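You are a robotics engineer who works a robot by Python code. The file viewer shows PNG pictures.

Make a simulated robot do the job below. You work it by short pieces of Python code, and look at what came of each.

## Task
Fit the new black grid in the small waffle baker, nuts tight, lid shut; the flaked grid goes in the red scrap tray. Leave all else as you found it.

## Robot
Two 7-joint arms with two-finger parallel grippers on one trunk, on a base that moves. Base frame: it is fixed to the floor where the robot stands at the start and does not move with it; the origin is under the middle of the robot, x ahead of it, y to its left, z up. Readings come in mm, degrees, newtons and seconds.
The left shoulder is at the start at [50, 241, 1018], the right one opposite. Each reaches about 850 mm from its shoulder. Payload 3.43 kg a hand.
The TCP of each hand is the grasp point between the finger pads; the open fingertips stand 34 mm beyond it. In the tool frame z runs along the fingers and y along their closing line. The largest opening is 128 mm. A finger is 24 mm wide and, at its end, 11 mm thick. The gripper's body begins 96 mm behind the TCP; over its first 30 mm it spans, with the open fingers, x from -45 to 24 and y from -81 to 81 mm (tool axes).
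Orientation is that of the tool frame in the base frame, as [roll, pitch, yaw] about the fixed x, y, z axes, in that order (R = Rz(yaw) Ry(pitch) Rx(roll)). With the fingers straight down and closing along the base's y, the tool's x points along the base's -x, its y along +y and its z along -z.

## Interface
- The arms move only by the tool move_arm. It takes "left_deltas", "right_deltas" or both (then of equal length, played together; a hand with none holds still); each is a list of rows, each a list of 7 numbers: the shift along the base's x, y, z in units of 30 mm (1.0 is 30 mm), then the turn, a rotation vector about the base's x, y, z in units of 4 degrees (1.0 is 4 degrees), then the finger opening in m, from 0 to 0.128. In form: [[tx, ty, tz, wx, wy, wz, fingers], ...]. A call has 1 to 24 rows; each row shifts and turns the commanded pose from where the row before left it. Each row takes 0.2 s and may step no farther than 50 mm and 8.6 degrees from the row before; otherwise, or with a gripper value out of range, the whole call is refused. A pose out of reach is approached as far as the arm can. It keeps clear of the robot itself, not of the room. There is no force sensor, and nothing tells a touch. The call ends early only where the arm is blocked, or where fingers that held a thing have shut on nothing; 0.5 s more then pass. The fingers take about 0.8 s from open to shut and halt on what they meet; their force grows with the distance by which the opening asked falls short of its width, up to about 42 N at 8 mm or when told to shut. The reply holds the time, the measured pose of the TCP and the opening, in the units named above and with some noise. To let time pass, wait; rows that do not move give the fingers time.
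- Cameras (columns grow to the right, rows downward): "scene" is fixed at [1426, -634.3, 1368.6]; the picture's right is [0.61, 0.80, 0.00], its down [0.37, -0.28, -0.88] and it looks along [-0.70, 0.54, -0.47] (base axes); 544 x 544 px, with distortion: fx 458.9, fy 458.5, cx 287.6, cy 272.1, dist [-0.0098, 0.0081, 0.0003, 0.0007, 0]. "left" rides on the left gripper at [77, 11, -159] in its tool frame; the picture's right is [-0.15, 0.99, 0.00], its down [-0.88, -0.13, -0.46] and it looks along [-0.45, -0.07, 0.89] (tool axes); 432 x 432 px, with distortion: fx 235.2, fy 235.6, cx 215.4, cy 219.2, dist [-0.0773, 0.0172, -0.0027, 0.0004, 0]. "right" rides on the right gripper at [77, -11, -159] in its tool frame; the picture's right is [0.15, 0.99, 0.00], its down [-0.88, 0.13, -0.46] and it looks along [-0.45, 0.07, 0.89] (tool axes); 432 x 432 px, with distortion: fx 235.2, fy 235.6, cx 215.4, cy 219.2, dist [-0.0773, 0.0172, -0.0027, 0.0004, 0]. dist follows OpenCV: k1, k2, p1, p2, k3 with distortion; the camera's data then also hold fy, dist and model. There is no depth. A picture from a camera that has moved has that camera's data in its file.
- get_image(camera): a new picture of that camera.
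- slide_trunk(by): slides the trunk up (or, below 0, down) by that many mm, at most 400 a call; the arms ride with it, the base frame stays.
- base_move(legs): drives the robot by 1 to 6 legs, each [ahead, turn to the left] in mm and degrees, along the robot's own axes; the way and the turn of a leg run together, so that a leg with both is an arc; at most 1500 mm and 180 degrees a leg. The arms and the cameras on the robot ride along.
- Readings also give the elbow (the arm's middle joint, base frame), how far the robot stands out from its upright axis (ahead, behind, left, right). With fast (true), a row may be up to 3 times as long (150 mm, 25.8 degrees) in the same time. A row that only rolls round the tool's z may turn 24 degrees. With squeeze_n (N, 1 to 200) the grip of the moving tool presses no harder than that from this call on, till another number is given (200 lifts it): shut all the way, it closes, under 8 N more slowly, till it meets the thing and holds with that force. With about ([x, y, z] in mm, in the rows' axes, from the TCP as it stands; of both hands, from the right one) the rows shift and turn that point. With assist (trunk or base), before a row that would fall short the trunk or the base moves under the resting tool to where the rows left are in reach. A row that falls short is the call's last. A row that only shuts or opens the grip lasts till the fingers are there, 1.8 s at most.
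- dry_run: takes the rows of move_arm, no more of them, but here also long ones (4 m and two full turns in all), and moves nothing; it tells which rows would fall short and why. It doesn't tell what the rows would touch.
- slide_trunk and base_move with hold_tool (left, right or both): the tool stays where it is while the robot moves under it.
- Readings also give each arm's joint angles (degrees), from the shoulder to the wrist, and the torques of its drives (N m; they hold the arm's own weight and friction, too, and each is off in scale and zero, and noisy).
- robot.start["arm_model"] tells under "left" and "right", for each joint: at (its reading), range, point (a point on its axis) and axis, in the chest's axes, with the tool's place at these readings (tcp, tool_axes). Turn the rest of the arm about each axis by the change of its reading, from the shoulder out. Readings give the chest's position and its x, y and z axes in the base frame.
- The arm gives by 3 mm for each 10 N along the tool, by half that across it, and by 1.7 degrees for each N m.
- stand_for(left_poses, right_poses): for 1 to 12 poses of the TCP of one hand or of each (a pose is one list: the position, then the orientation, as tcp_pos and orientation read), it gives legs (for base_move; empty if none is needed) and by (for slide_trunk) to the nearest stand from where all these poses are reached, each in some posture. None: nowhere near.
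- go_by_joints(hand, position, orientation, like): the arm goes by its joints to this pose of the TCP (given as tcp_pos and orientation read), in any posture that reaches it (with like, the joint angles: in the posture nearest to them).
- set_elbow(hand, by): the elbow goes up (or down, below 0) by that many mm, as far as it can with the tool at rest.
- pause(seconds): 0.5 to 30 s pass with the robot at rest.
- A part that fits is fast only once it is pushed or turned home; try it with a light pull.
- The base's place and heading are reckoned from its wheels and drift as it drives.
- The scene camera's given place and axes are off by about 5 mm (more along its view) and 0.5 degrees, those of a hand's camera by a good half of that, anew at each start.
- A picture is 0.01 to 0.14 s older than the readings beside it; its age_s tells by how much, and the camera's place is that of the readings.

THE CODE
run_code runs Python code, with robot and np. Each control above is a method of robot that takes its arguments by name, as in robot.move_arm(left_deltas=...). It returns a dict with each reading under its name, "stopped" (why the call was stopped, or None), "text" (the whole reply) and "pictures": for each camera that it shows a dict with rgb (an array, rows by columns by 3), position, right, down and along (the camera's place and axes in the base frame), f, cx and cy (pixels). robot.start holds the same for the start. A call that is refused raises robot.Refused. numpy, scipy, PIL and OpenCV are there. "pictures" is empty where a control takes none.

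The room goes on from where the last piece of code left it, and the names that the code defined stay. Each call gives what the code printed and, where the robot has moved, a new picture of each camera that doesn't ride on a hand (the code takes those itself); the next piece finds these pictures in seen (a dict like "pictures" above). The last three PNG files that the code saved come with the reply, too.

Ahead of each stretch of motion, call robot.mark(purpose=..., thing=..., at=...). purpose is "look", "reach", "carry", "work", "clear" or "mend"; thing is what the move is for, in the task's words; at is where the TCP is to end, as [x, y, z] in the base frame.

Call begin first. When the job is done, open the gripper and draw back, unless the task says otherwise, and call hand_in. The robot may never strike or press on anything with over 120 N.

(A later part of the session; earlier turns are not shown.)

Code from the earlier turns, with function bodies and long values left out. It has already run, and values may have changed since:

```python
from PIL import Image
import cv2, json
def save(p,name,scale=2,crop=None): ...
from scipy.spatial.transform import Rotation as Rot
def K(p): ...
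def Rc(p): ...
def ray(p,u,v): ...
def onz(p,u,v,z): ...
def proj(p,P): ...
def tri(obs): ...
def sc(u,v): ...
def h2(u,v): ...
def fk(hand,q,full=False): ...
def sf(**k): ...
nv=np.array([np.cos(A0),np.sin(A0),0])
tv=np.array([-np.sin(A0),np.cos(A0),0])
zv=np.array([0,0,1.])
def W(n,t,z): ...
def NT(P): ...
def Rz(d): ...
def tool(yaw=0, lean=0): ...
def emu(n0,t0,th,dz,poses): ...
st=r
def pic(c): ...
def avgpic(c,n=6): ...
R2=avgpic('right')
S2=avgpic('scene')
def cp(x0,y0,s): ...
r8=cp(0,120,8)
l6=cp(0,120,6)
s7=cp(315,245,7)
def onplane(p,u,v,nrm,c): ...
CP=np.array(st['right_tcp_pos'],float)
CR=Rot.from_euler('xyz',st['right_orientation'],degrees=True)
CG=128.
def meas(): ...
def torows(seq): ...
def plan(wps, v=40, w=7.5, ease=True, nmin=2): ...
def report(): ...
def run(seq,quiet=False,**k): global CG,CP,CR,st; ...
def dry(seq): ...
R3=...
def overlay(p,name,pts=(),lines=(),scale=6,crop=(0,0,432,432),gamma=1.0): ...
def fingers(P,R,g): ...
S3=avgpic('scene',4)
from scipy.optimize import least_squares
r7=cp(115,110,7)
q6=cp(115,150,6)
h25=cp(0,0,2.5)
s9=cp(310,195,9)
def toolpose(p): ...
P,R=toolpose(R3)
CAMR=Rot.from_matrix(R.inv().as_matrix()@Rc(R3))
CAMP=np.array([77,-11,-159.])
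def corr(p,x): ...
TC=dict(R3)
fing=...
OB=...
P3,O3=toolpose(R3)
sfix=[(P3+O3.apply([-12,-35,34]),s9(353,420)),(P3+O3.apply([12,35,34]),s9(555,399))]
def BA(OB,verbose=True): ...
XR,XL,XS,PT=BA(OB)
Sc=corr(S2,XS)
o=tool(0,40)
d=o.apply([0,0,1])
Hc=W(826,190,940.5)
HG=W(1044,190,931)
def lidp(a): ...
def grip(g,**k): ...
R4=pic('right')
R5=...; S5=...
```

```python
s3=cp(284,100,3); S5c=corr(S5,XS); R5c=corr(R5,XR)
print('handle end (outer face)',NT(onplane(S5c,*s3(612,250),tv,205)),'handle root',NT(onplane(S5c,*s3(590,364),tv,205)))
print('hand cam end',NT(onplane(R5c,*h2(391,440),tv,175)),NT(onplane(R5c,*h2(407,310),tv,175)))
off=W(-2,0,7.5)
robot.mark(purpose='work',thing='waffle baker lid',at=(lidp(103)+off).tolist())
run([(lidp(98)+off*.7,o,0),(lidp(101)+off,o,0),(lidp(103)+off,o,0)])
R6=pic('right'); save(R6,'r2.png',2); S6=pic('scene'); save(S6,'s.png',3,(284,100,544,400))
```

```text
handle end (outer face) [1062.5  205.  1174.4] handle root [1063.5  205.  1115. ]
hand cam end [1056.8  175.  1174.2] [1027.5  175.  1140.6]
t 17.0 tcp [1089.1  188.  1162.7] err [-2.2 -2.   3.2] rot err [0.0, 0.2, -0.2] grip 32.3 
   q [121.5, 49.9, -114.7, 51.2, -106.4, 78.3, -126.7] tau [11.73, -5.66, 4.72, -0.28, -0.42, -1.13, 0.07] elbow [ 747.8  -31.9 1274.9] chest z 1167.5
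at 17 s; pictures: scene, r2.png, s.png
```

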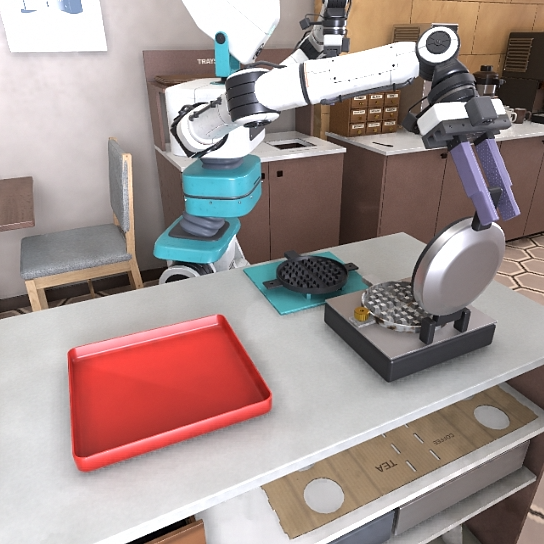

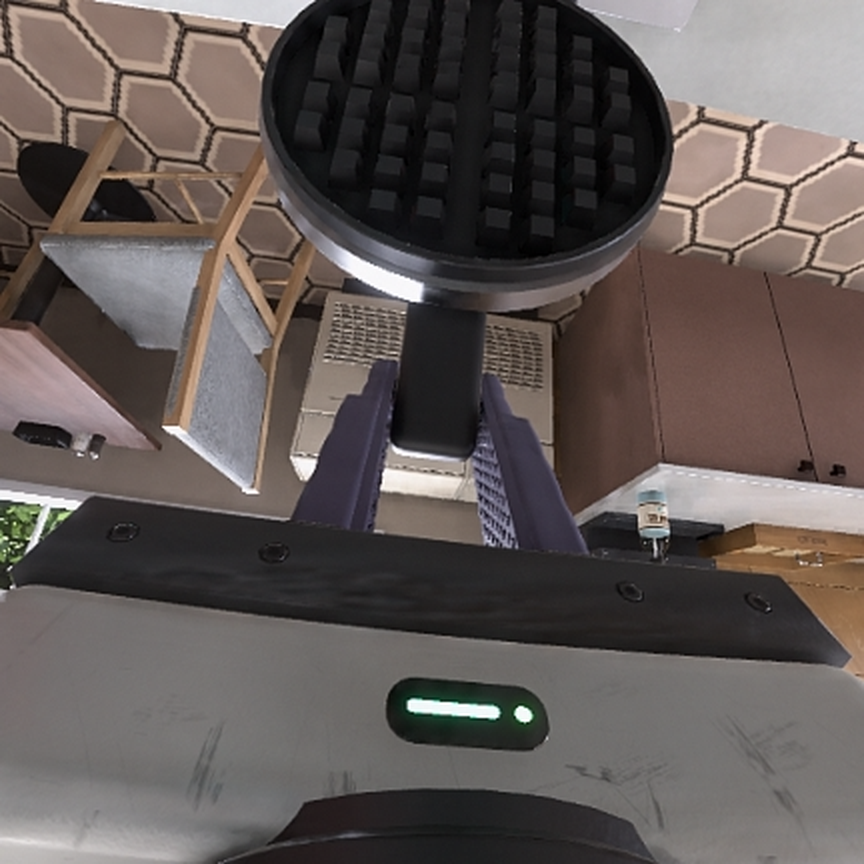

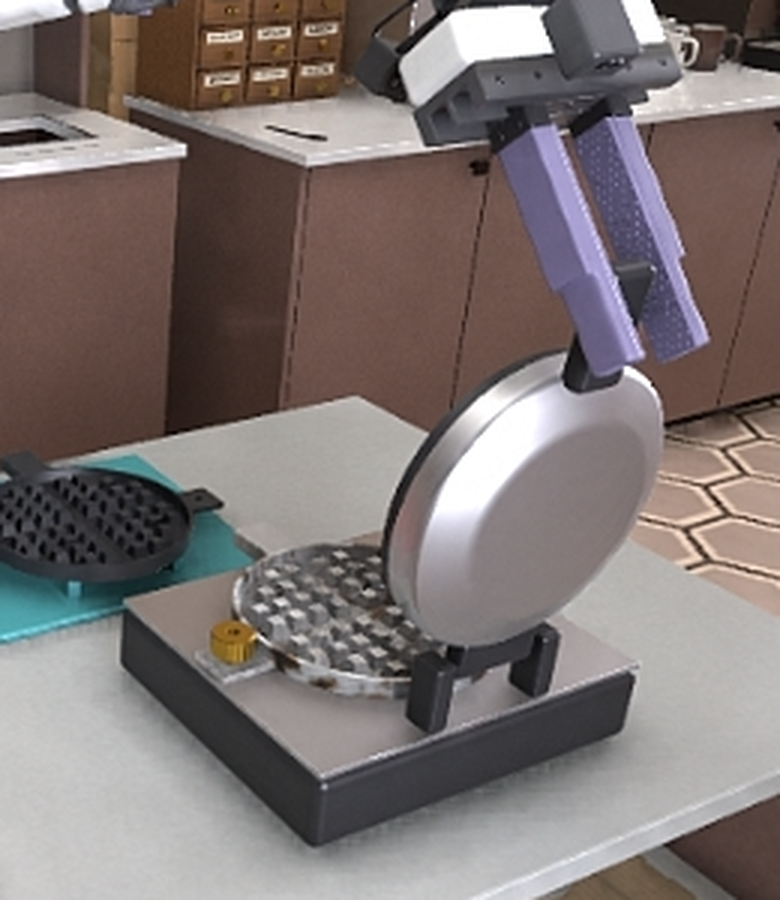

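```python
def gray(p): return cv2.cvtColor(p['rgb'],cv2.COLOR_RGB2GRAY).astype(np.float32)
def shift(a,b,box,init=(0,0)):
    x0,y0,x1,y1=box; T=gray(a)[y0:y1,x0:x1]; M=np.array([[1,0,x0+init[0]],[0,1,y0+init[1]]],np.float32)
    cc,M=cv2.findTransformECC(T,gray(b),M,cv2.MOTION_TRANSLATION,(3,100,1e-5),None,3); return np.round([M[0,2]-x0,M[1,2]-y0,cc],2).tolist()
BB=(318,296,350,335)
print(shift(S2,S5,BB),shift(S2,S6,BB))
off=W(-2,-1,9.5)
robot.mark(purpose='work',thing='waffle baker lid',at=(lidp(109)+off).tolist())
for a in (106,109):
    run([(lidp(a-1.5)+off,o,0),(lidp(a)+off,o,0)]); S6=pic('scene'); sh=shift(S2,S6,BB); print(a,sh)
    e=NT(meas()[0]-CP)
    if e[0]<-4 or abs(sh[1])>0.5: break
save(S6,'s.png',3,(284,100,544,400))
```

```text
[-0.05, 0.09, 1.0] [-0.05, 0.09, 1.0]
t 17.7 tcp [1101.1  188.5 1160.3] err [-1.1 -0.5  2.1] rot err [0.0, 0.2, -0.2] grip 32.3 
   q [119.9, 48.2, -114.2, 46.4, -105.5, 76.7, -129.3] tau [11.68, -4.64, 3.99, 0.28, -0.38, -1.04, 0.17] elbow [ 746.1  -24.  1269. ] chest z 1167.5  
106 [-0.08, 0.09, 1.0]
t 18.4 tcp [1111.1  188.9 1158.3] err [-1.8 -0.1  4. ] rot err [0.0, 0.1, -0.2] grip 32.3 
   q [118.2, 46.5, -113.7, 41.4, -104.6, 75.1, -132.0] tau [11.73, -3.98, 3.46, 0.53, -0.23, -0.77, 0.13] elbow [ 749.    -9.5 1265.8] chest z 1167.5  
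109 [-0.08, 0.11, 1.0]
at 18 s; pictures: scene, s.png
```

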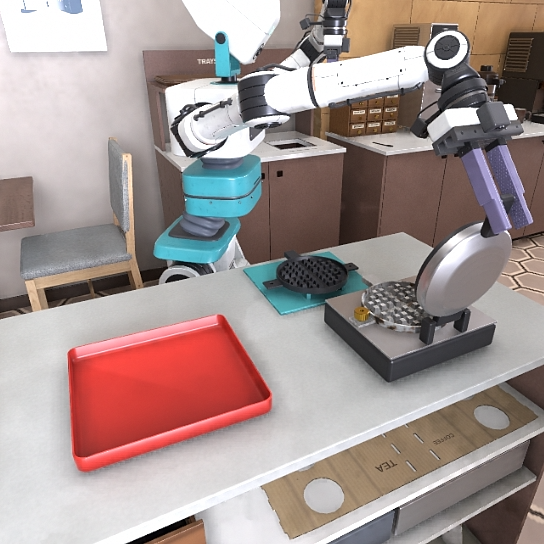

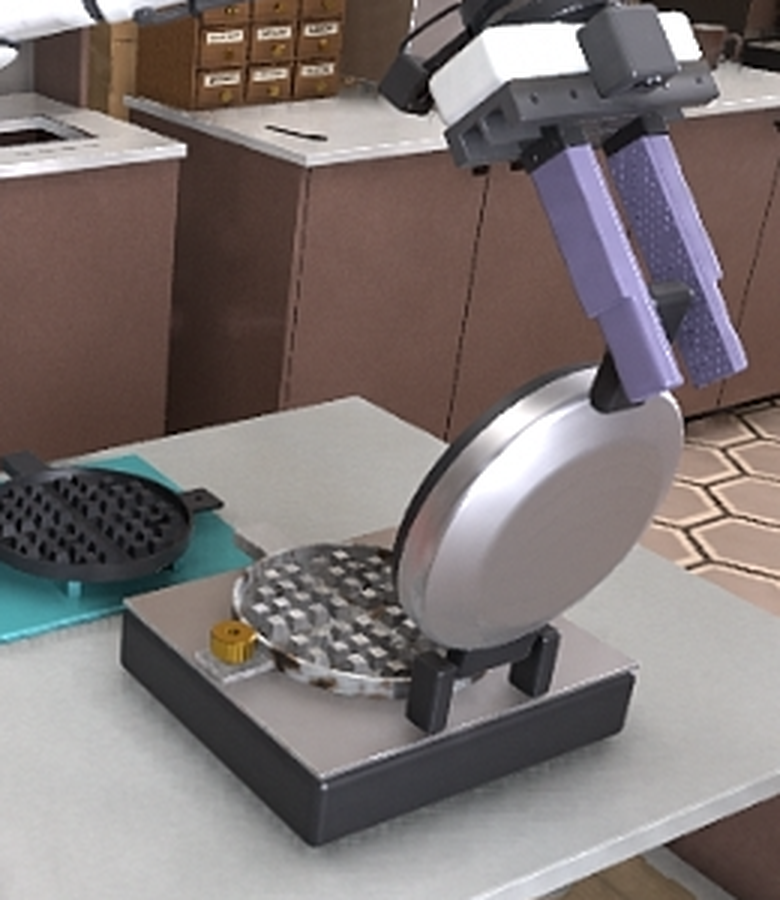

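```python
LID_OPEN_TCP=meas()[0].copy()
robot.mark(purpose='clear',thing='waffle baker lid',at=(CP-d*65).tolist())
grip(56)
S7=pic('scene'); R7=pic('right'); print('lid shift',shift(S6,S7,(440,262,505,320)))
seq=plan([(CP-d*62,o,56),(W(990,135,1170),tool(-55,16),56),(W(947,87,1050),tool(-135,0),56)],w=8); print(len(seq))
if dry(seq):
    robot.mark(purpose='reach',thing='right-hand nut',at=W(947,87,943).tolist())
    run(seq); R8=avgpic('right',3); save(R8,'r.png',2.5); S8=avgpic('scene',3); save(S8,'s.png',3,(284,100,544,400)); L8=avgpic('left',3); save(L8,'l.png',6,(0,150,110,320))
```

```text
t 19.2 tcp [1112.5  189.4 1154.1] err [-0.5  0.4 -0.2] rot err [0.0, 0.1, -0.2] grip 56.1 
   q [117.8, 46.5, -113.7, 41.3, -104.6, 74.9, -131.9] tau [14.37, -4.22, 3.82, -0.25, -0.6, -0.68, 0.18] elbow [ 746.9  -11.  1267.2] chest z 1168.7  
lid shift [0.2, 0.13, 1.0]
21
every row is in reach
t 23.8 tcp [ 947.3   87.4 1050. ] err [0.3 0.4 0. ] rot err [0.0, 0.14, -0.3] grip 56.1 
   q [121.5, 70.7, -111.6, 69.8, -83.3, 101.4, 7.8] tau [10.26, -5.7, 6.34, 0.61, -0.09, -0.1, 0.16] elbow [ 753.3 -134.9 1223.4] chest z 1168.2
at 24 s; pictures: scene, r.png, s.png, l.png
```

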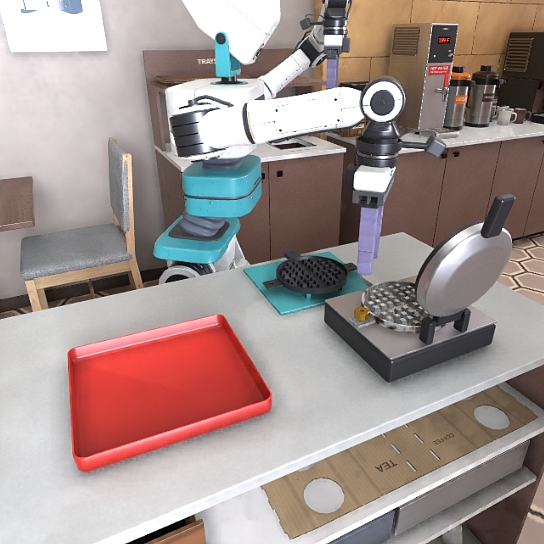

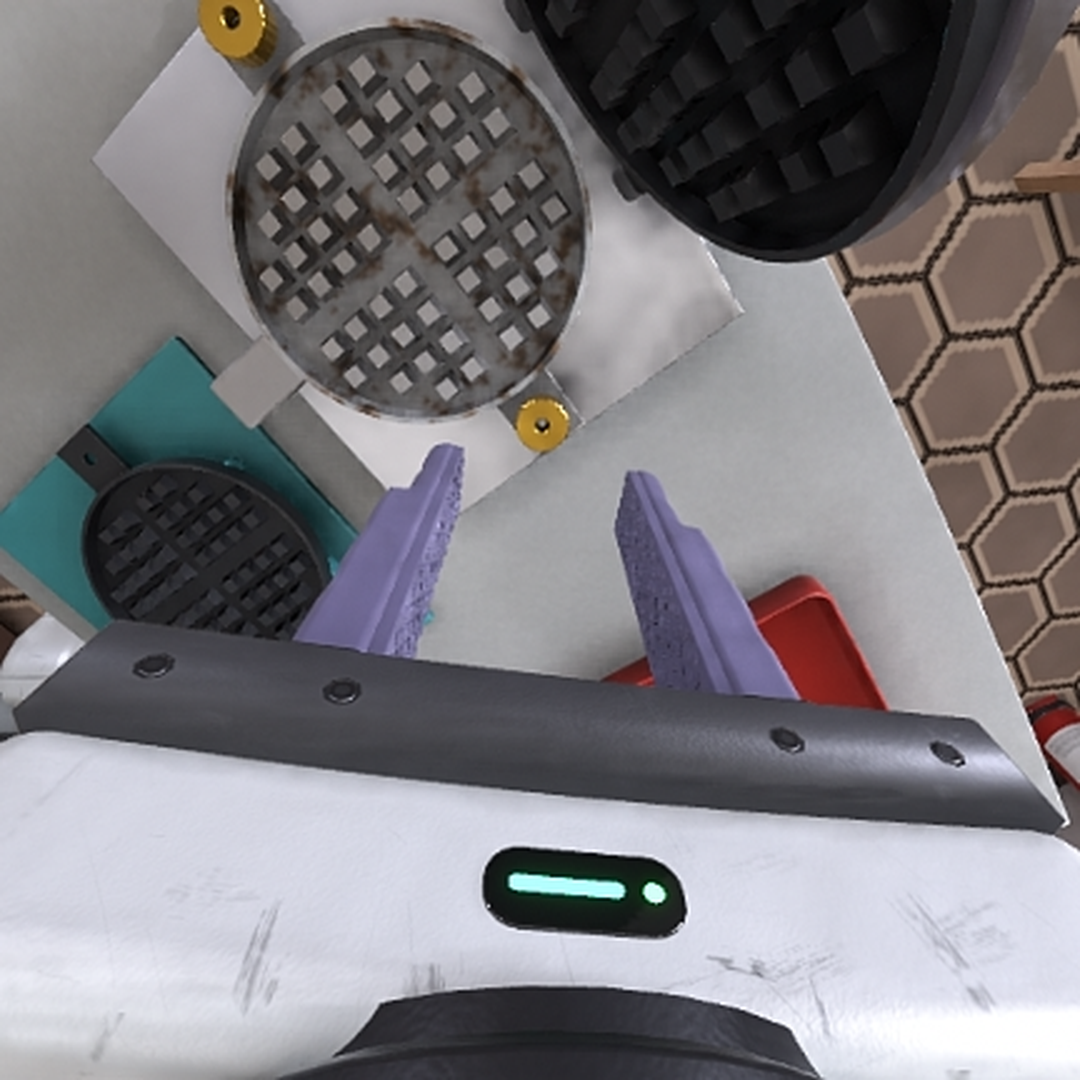

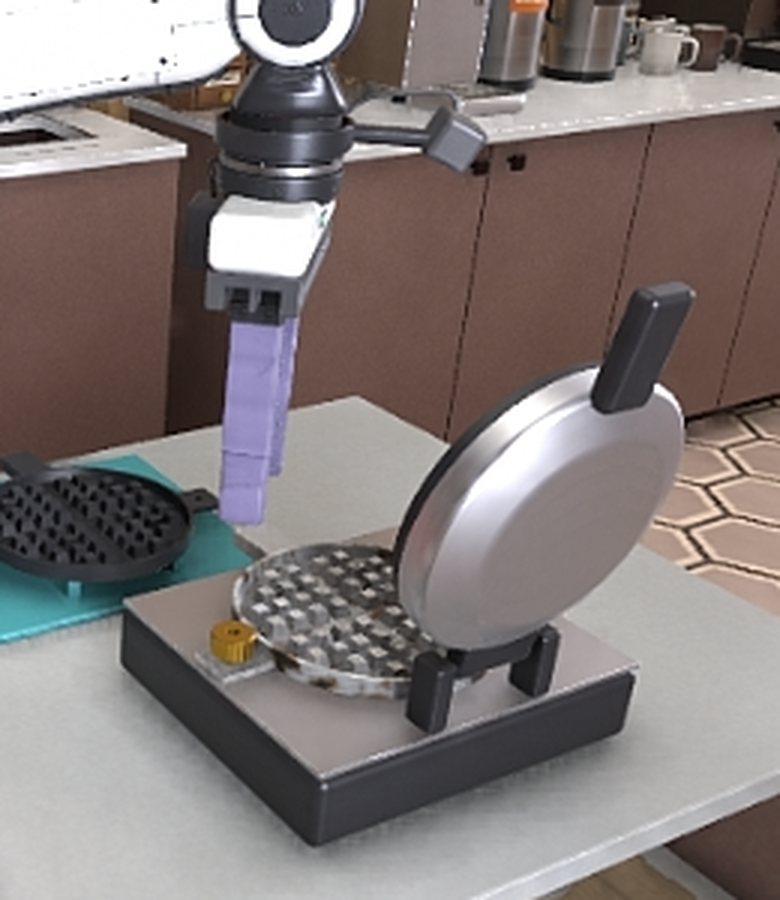

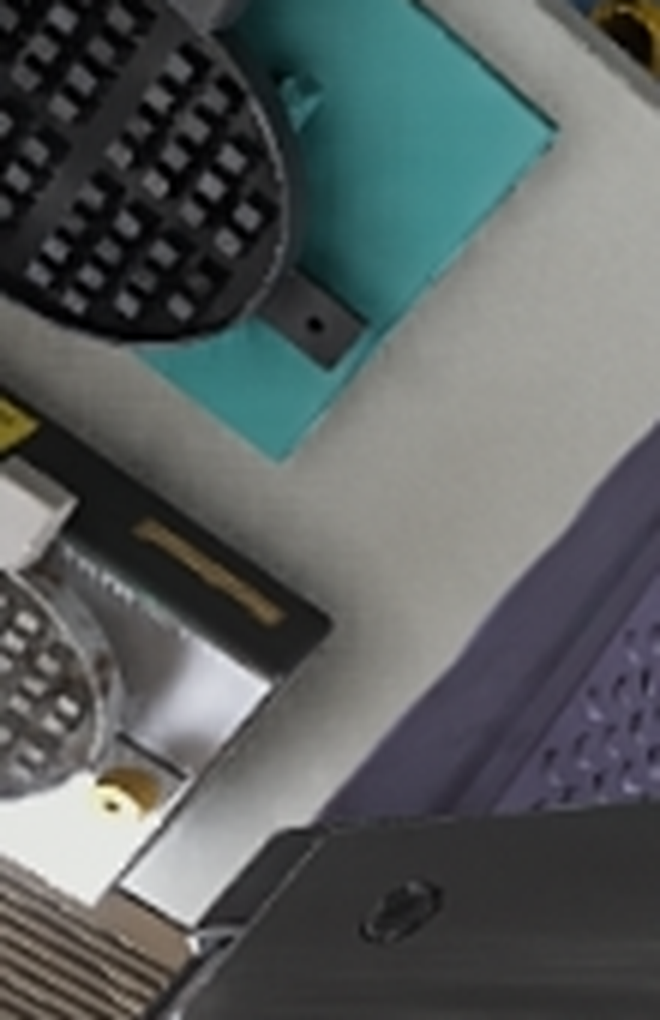

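```python
R8c=corr(R8,XR); print(NT(onz(R8c,*h25(542,425),923)),NT(onz(R8c,*h25(230,17),923)))
seq=plan([(W(947,87,975),tool(-270,0),44)],w=8); print(len(seq))
if dry(seq):
    run(seq); R9=avgpic('right',3); save(R9,'r.png',3,(0,0,432,290)); S9=avgpic('scene',3); save(S9,'s.png',10,(320,265,410,345)); save(R8,'r2.png',4,(0,0,330,230))
    for p in (R8,R9):
        P,R=toolpose(p); print(R.inv().apply(p['position']-P),np.round(R.inv().as_matrix()@Rc(p),4).T.tolist())
```

```text
[944.   88.4 923. ] [944.1 292.8 923. ]
19
every row is in reach
t 27.9 tcp [946.7  86.5 975.6] err [-0.3 -0.5  0.6] rot err [-0.0, 0.0, -0.0] grip 43.8 
   q [116.5, 73.3, -117.4, 74.0, -82.4, 90.2, 143.6] tau [9.37, -4.84, 6.47, 0.22, -0.08, -0.19, 0.17] elbow [ 751.  -145.7 1209.3] chest z 1167.9  
[  76.9  -13.8 -158.2] [[0.1483, 0.989, 0.0006], [-0.8802, 0.1323, -0.4558], [-0.4509, 0.0671, 0.8901]]
[  76.   -10.3 -157.9] [[0.1473, 0.9891, 0.0005], [-0.88, 0.1312, -0.4566], [-0.4517, 0.0668, 0.8896]]
at 28 s; pictures: scene, r.png, s.png, r2.png
```

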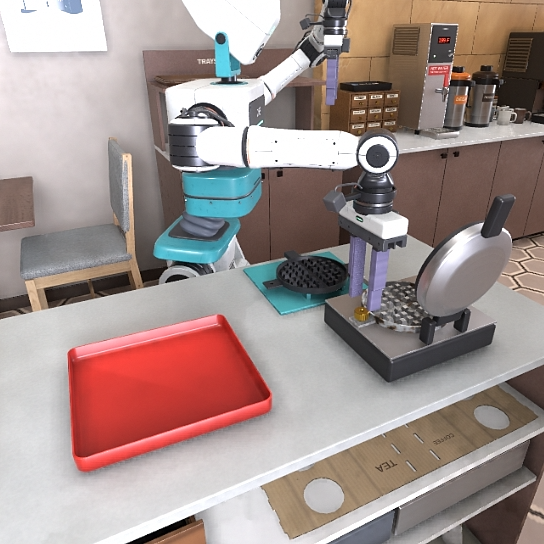

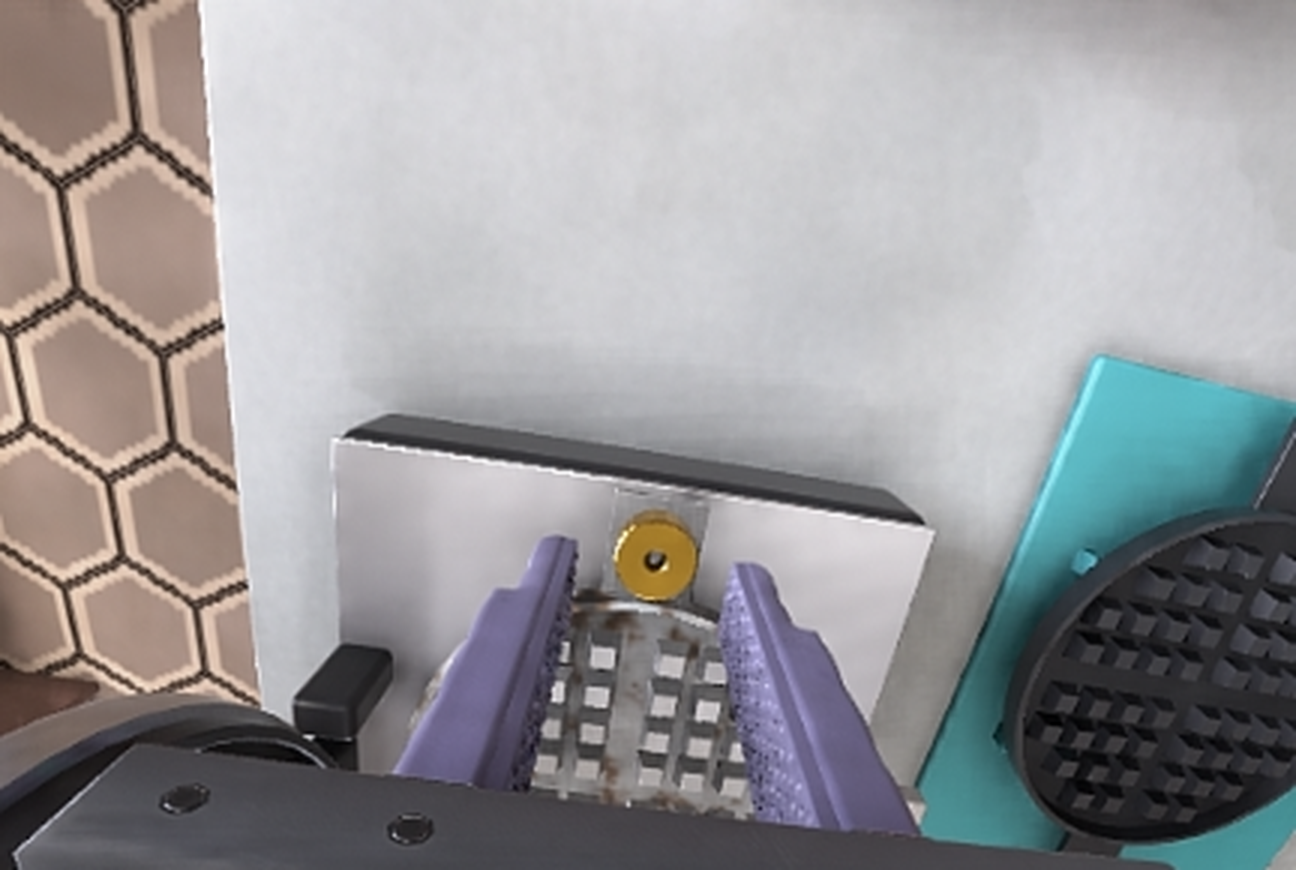

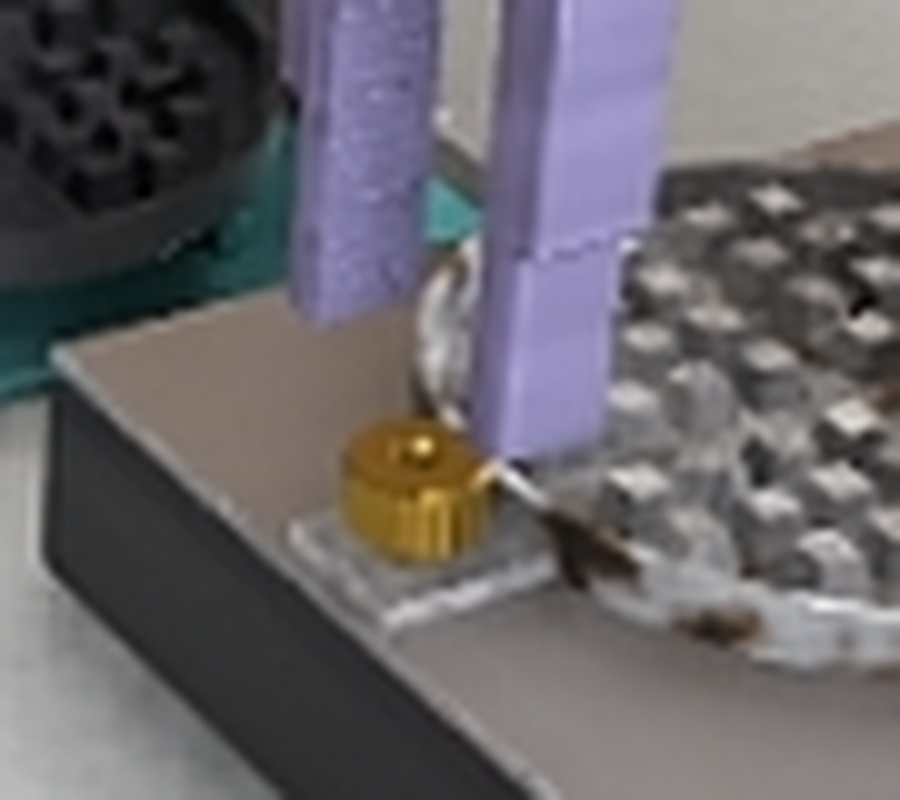

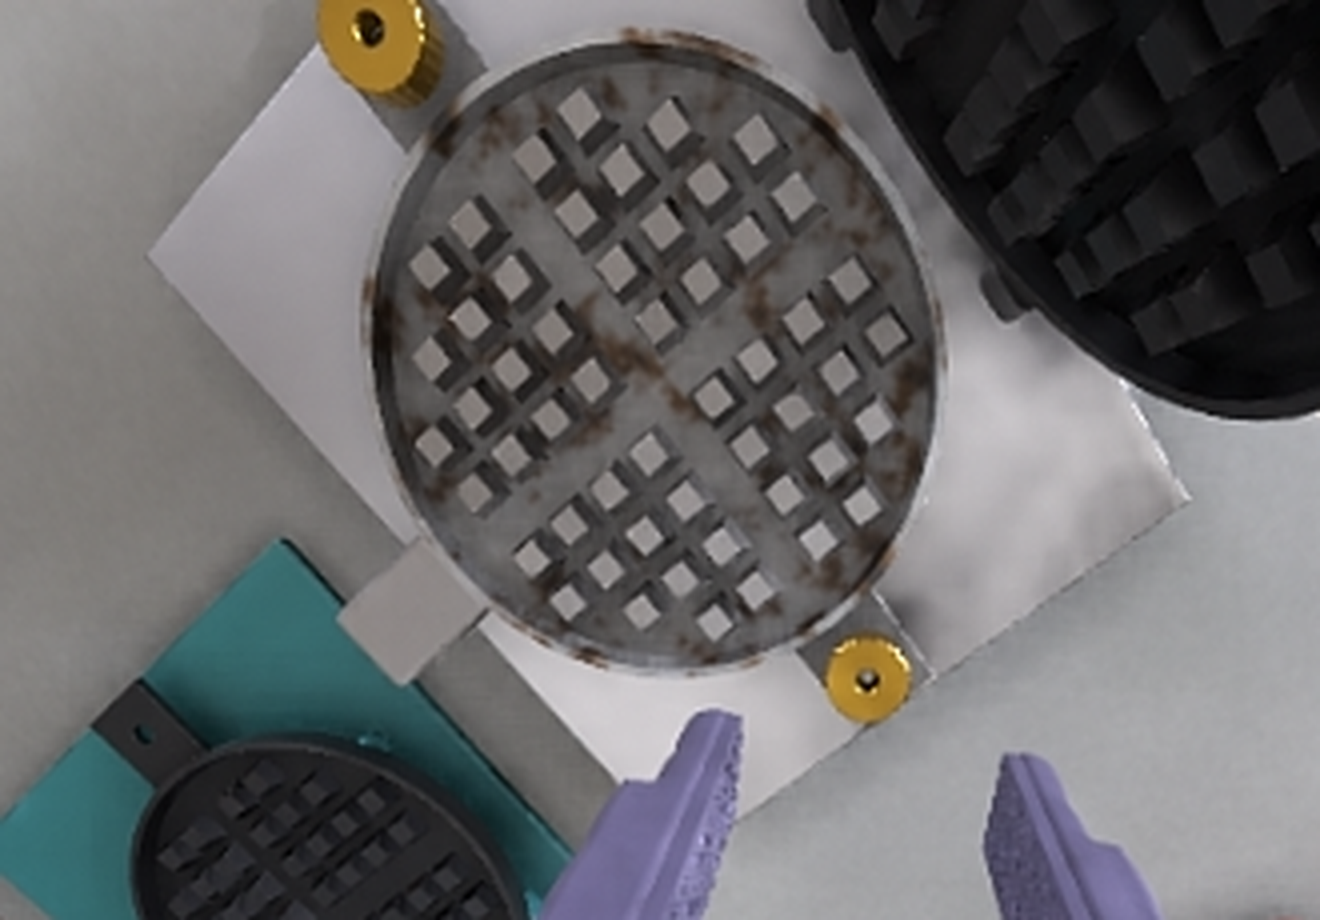

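```python
h3=cp(0,0,3);h4=cp(0,0,4);s10=cp(320,265,10)
OB['topFR']+=[('R9',h3(936,529))]
OB['topBR']=[('R9',h3(332,437)),('R8',h4(1192,499)),('S2',s7(535,803))]
OB['topFL']+=[('R8',h4(146,257)),('R4',h2(670,383))]
OB['topFR']+=[('R4',h2(186,315))]
OB['nutR']=[('R9',h3(655.5,559.5)),('R8',h4(867.5,679.5)),('S2',s10(415,450))]
OB['nutL']+=[('R8',h4(369,29))]
OB['matBR']+=[('R9',h3(1097,354))]
OB['matBL']+=[('R8',h4(280,540))]
OB['holeL']+=[('R8',h4(143,736))]
OB['tabF']=[('R3',r7(741,315)),('R8',h4(368,654)),('R4',h2(442,334))]
OB['tabFL']=[('R8',h4(335,620)),('R3',r7(835,328)),('L2',cp(0,150,6)(66,502))]
fing+=[([12,-22,34],h3(577,539)),([12,22,34],h3(733,563))]
def handcam(p,x,dp=np.zeros(6)):
    P,R=toolpose(p); P=P+dp[:3]; R=Rot.from_rotvec(np.radians(dp[3:]))*R
    t=corr(TC,x); q=dict(p); q['position']=P+R.apply(t['position']); q['right'],q['down'],q['along']=(R.as_matrix()@Rc(t)).T; return q
def BA(OB,verbose=True):
    G=globals(); names=list(OB); X0=[tri([(G[c],*uv) for c,uv in OB[k]])[0] for k in names]
    cams=sorted({c for k in OB for c,_ in OB[k]}); rc=[c for c in cams if c[0]=='R']; m=18+6*len(rc)
    def cams_of(x): return {c:(handcam(G[c],x[:6],x[18+6*rc.index(c):][:6]) if c[0]=='R' else corr(G[c],x[{'L':6,'S':12}[c[0]]:][:6])) for c in cams}
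    def res(x):
        cs=cams_of(x); out=[x[:m]/np.array([2,2,2,.25,.25,.25]*2+[6,6,8,.5,.5,.5]+[.5,.5,.5,.07,.07,.07]*len(rc))]
        for i,k in enumerate(names):
            for c,uv in OB[k]: out.append((proj(cs[c],x[m+3*i:m+3+3*i])[0]-uv)/(0.25 if k[:3] in('nut','hol','stu') and c[0]=='R' else 0.5))
        t=corr(TC,x[:6])
        for P,uv in fing: out.append((proj(t,P)[0]-uv)/0.8)
        for P,uv in sfix: out.append((proj(corr(S2,x[12:18]),P)[0]-uv)/0.6)
        return np.concatenate(out)
    s=least_squares(res,np.r_[np.zeros(m),np.ravel(X0)],loss='soft_l1')
    print('cal',np.round(s.x[:18].reshape(3,6),2).tolist(),'rms',np.sqrt(np.mean(s.fun[m:]**2))); print(dict(zip(rc,np.round(s.x[18:m].reshape(-1,6),2).tolist())))
    pts={k:s.x[m+3*i:m+3+3*i] for i,k in enumerate(names)}
    if verbose:
        for k in pts: print(k,NT(pts[k]))
    return s.x[:6],s.x[6:12],s.x[12:18],pts,cams_of(s.x)
XR,XL,XS,PT,CS=BA(OB)
def circ(c,r,dz=0): a=np.linspace(0,2*np.pi,60); return np.array(c)+np.c_[r*np.cos(a),r*np.sin(a),0*a+dz]
N=PT['nutR']; GC=(PT['nutR']+PT['nutL'])/2
ls=[circ(N,13),circ(N,13,-13),circ(N,3.3),circ(GC,85,-10),circ(PT['nutL'],13),circ(PT['nutL'],13,-13)]
overlay(CS['R9'],'r.png',lines=ls,scale=14,crop=(180,150,260,220))
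overlay(CS['R4'],'r2.png',lines=ls,scale=7,crop=(105,145,315,255),gamma=.8)
overlay(corr(S9,XS),'s.png',lines=ls,scale=18,crop=(340,295,390,335))
```

```text
cal [[-0.95, 1.78, -0.12, 0.11, -0.24, 0.14], [-1.25, 2.0, -0.55, -0.06, -0.19, 0.08], [-3.86, -0.04, 1.93, 0.45, 0.49, 0.35]] rms 0.6836592866122632
{'R2': [-0.01, -0.22, 0.09, -0.04, -0.02, 0.0], 'R3': [0.06, -0.36, -0.09, 0.0, -0.01, 0.0], 'R4': [-0.15, 0.67, -0.23, 0.02, 0.0, 0.0], 'R8': [-0.13, 0.1, -0.05, -0.0, 0.0, -0.0], 'R9': [0.11, 0.06, 0.41, -0.01, 0.01, 0.0]}
topFR [847.5  67.4 895.8]
lab1 [844.3  81.7 855.4]
lab2 [845.7  81.9 879. ]
lab3 [847.7 162.  852.2]
lab4 [845.8 162.3 879.6]
holeL [694.1 231.5 866.1]
matBR [781.3   0.6 844. ]
matBL [788.3 248.6 845. ]
topFL [849.2 311.3 895.2]
hF [804.7 190.2 949. ]
hB [865.4 189.8 948.4]
tabF [818.4 189.5 908.3]
matFL [561.8 255.9 845. ]
matFR [553.    9.6 843.1]
corner [530.2 534.8 837.4]
holeR [687.4  24.  865.7]
nutL [946.9 291.1 923.2]
topBL [1061.1  308.5  896.3]
topBR [1058.6   65.8  894.9]
nutR [945.4  85.2 919. ]
tabFL [818.1 204.  908.2]
at 28 s; pictures: r.png, r2.png, s.png
```

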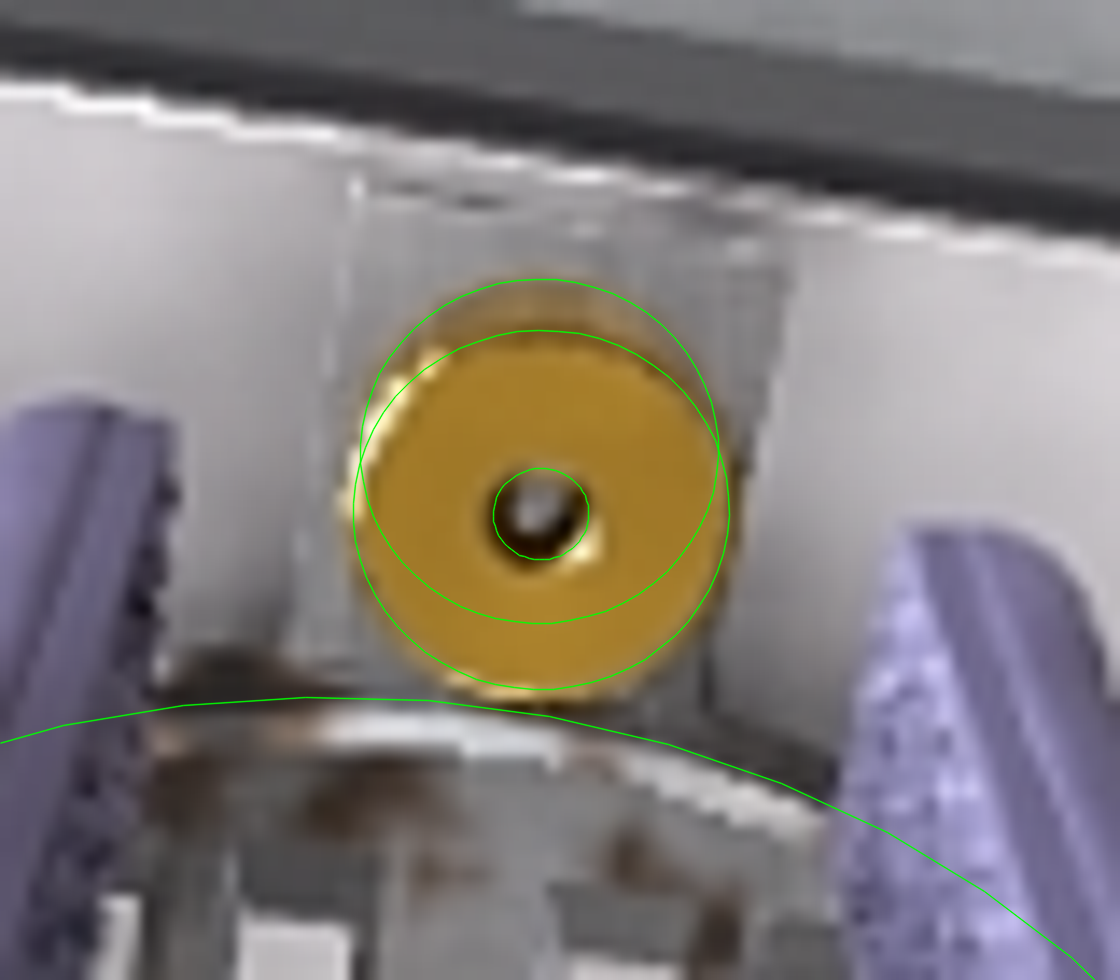

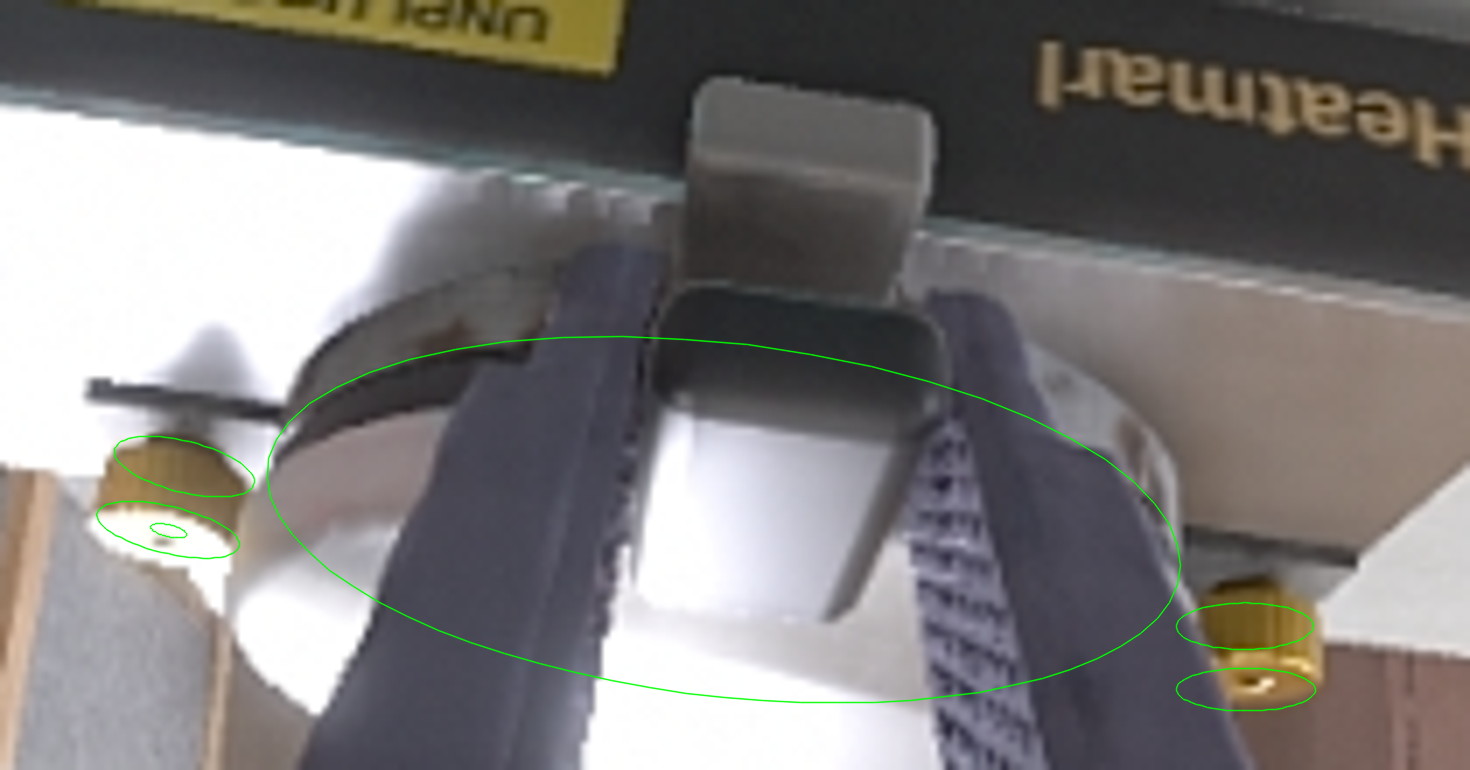

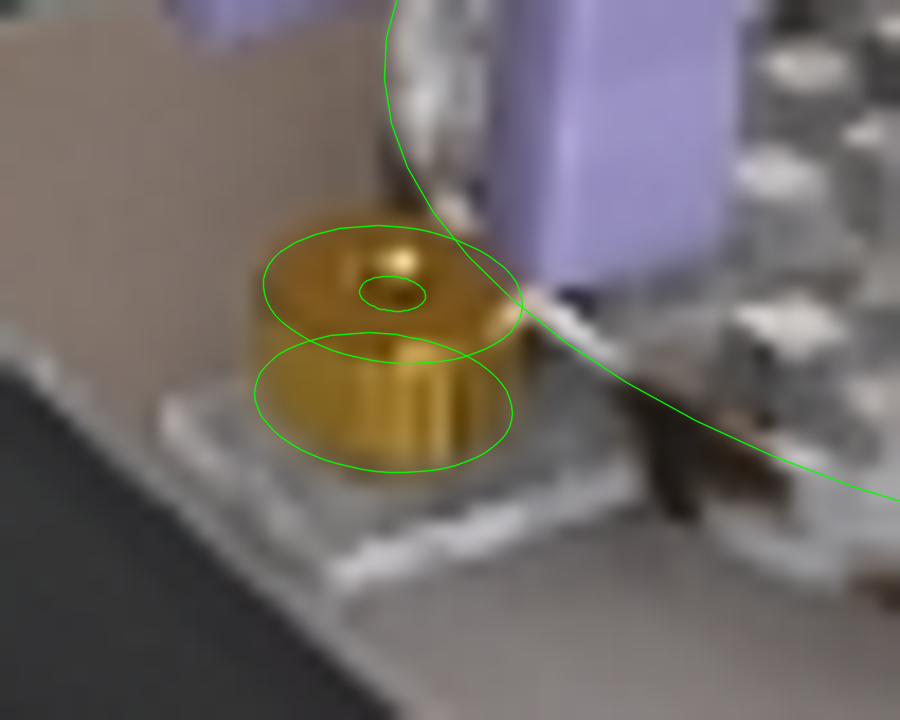

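```python
a7=cp(105,145,7); a14=cp(180,150,14)
OB['nutR']=[('R9',a14(541,516)),('R8',h4(867.5,679.5)),('S2',cp(340,295,18)(388,274)),('R4',a7(161,539))]
OB['nutL']+=[('R4',a7(1254,681))]
XR,XL,XS,PT,CS=BA(OB,False); print(NT(PT['nutR']),NT(PT['nutL']),NT(PT['tabF']),NT(PT['topFR']))
CS['S9']=corr(S9,XS)
rim=[('R9',a14(400,712)),('R9',a14(760,793)),('R9',a14(250,706)),('R8',h4(363,330)),('R8',h4(640,30)),('R8',h4(947,350)),('R8',h4(680,676)),('R8',h4(445,110)),('R8',h4(850,130)),('R8',h4(893,560)),('R8',h4(410,515)),('R4',a7(420,372)),('R4',a7(500,354)),('R4',a7(350,398)),('S9',s10(530,505)),('S9',s10(830,618))]
def res(x): return [np.linalg.norm((onz(CS[c],*uv,x[2])-W(x[0],x[1],0))[:2])-x[3] for c,uv in rim]
s=least_squares(res,[946,188,910,85]); print(s.x,s.fun)
print('ear corners',NT(tri([(CS['R9'],*a14(795,232)),(CS['R4'],*a7(88,397))])[0]),NT(tri([(CS['R9'],*a14(355,187)),(CS['R8'],*h4(932,676)),(CS['S9'],*s10(385,620))])[0]))
print('tab bottom',NT(onplane(CS['R4'],*a7(815,88),nv,818.4)),'ear bottom',NT(onplane(CS['R4'],*a7(150,384),nv,930.5)),'ear top',NT(onplane(CS['R4'],*a7(148,405),nv,930.5)))
```

```text
cal [[-1.01, 2.1, -0.04, 0.19, -0.22, 0.12], [-1.67, 2.14, -0.57, 0.05, -0.13, -0.0], [-3.28, -0.57, 1.79, 0.42, 0.45, 0.44]] rms 0.7152146377887793
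{'R2': [0.03, -0.16, 0.09, -0.04, -0.02, 0.01], 'R3': [-0.03, -0.35, -0.16, 0.0, -0.01, 0.01], 'R4': [0.02, 0.65, -0.53, 0.03, 0.01, 0.0], 'R8': [-0.23, 0.04, 0.2, 0.01, 0.0, 0.0], 'R9': [0.06, 0.07, 0.39, -0.01, 0.01, -0.0]}
[945.3  84.9 920.5] [946.3 292.5 921. ] [818.2 189.5 908.3] [847.4  67.5 895.7]
[947.5 188.6 910.9  84.2] [-0.1  0.1  0.2  0.9 -1.  -1.   0.3  0.3 -1.5 -0.5  2.1 -1.8 -1.1 -1.8
  1.8  3. ]
ear corners [929.7  68.9 900.6] [960.7  69.1 899. ]
tab bottom [818.4 188.8 898.3] ear bottom [930.5  80.2 896.5] ear top [930.5  80.9 900.7]
at 28 s; pictures: none, as the robot has not moved
```

```python
NRt=np.array([945.3,84.9]); NLt=np.array([946.3,292.5]); ZN=946.6
def rp(n=2):
    p=avgpic('right',n); P,R=meas(); p['cmd']=CP.copy(); return handcam(p,XR)
robot.mark(purpose='reach',thing='right-hand nut',at=W(*NRt,ZN).tolist())
run(plan([(W(*NRt,ZN),tool(-270),38)],v=15))
Ra=rp(); Sa=avgpic('scene',3)
grip(0,squeeze_n=200)
Rb=rp(); Sb=avgpic('scene',3); print(shift(Sa,Sb,BB))
N=PT['nutR']
def strip(ps,name,crop,scale):
    ims=[Image.fromarray(p['rgb']).crop(crop) for p in ps]; ims=[i.resize((i.width*scale,i.height*scale),Image.BICUBIC) for i in ims]
    Image.fromarray(np.hstack([np.array(i) for i in ims])).save(name)
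strip([Ra,Rb],'r.png',(175,160,260,240),8); strip([Sa,Sb],'s.png',(335,280,395,335),11)
try: print(robot.dry_run(right_deltas=[[0,0,0.005,0,0,5,0]]*15)['text'])
except Exception as e: print(e)
```

```text
t 29.0 tcp [945.2  83.9 946.6] err [-0.1 -1.   0. ] rot err [-0.1, -0.0, -0.0] grip 38.3 
   q [113.3, 74.2, -118.0, 75.3, -82.7, 86.4, 144.0] tau [9.45, -5.03, 6.37, 0.34, -0.02, -0.12, 0.15] elbow [ 752.6 -143.6 1200.4] chest z 1167.9  
t 29.8 tcp [945.6  84.1 946.7] err [ 0.3 -0.8  0.1] rot err [-0.1, -0.1, 0.0] grip 25.9 
   q [113.3, 74.3, -117.9, 75.4, -82.8, 86.3, 144.1] tau [9.48, -4.83, 6.27, 0.38, 0.14, 0.14, 0.16] elbow [ 752.6 -143.6 1200.4] chest z 1167.9  
[0.05, 0.07, 1.0]
every row is in reach
at 30 s; pictures: scene, r.png, s.png
```

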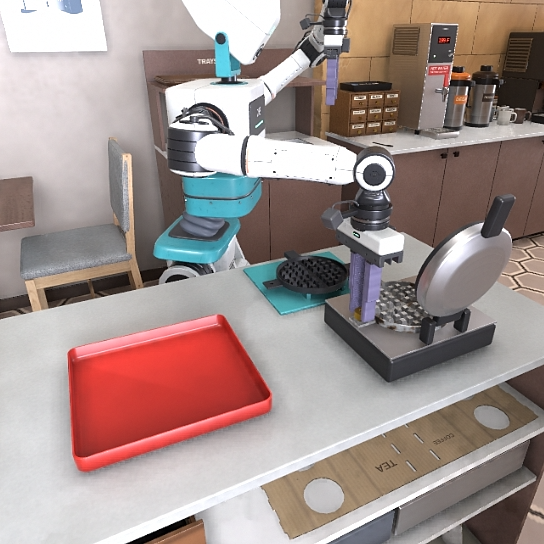

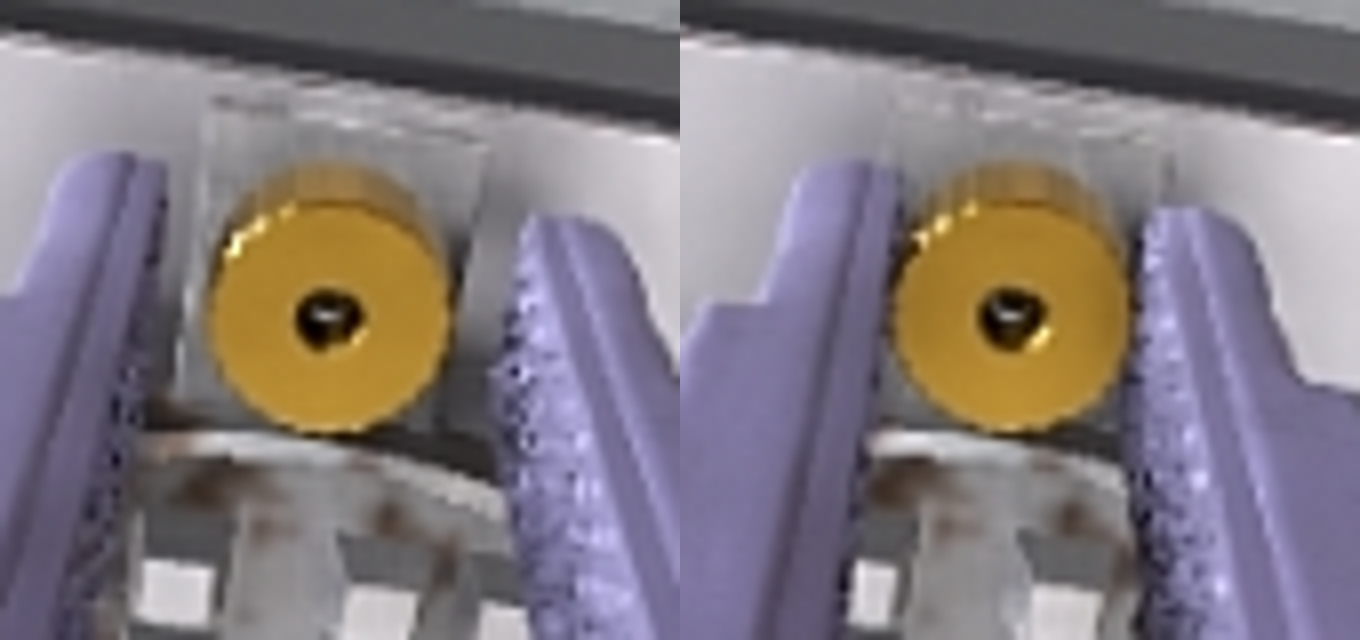

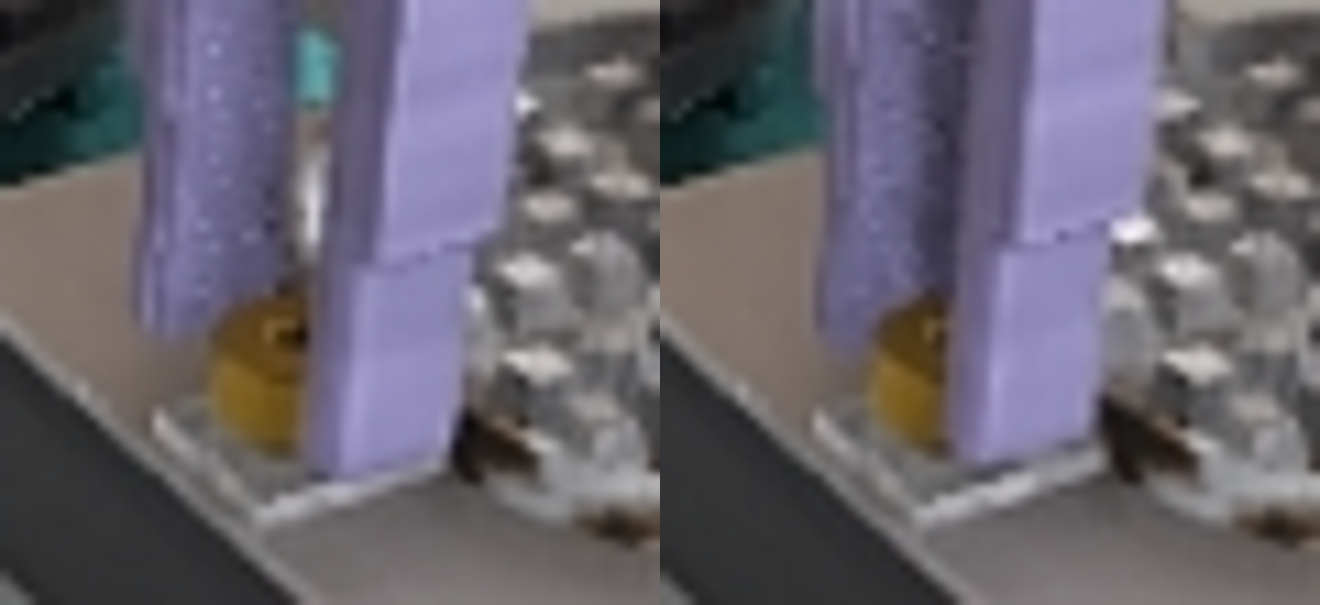

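```python
YAW=-270
def turn(deg,dz,step=18,**k):
    global YAW
    n=int(np.ceil(abs(deg)/step))+1; w=np.ones(n); w[0]=w[-1]=.5; u=np.cumsum(w)/w.sum(); P=CP.copy(); y0=YAW
    ok=run([(P+zv*dz*x,tool(y0+deg*x),CG) for x in u],**k); YAW=y0+deg; return ok
robot.mark(purpose='work',thing='right-hand nut',at=W(*NRt,ZN+3).tolist())
turn(90,1.0,step=12)
Rc1=rp(); Sc1=avgpic('scene',3); print(shift(Sa,Sc1,BB))
strip([Rb,Rc1],'r.png',(175,160,260,240),8); strip([Sb,Sc1],'s.png',(335,280,395,335),11)
```

```text
t 32.6 tcp [945.1  85.3 947.1] err [-0.2  0.4 -0.5] rot err [0.1, 0.1, 0.1] grip 25.9 
   q [111.3, 74.6, -115.4, 75.4, -83.4, 86.7, 54.0] tau [11.71, -4.14, 8.07, -0.13, -0.35, 0.01, 0.2] elbow [ 751.6 -143.3 1197.5] chest z 1169.6  
[0.05, 0.05, 1.0]
at 33 s; pictures: scene, r.png, s.png
```

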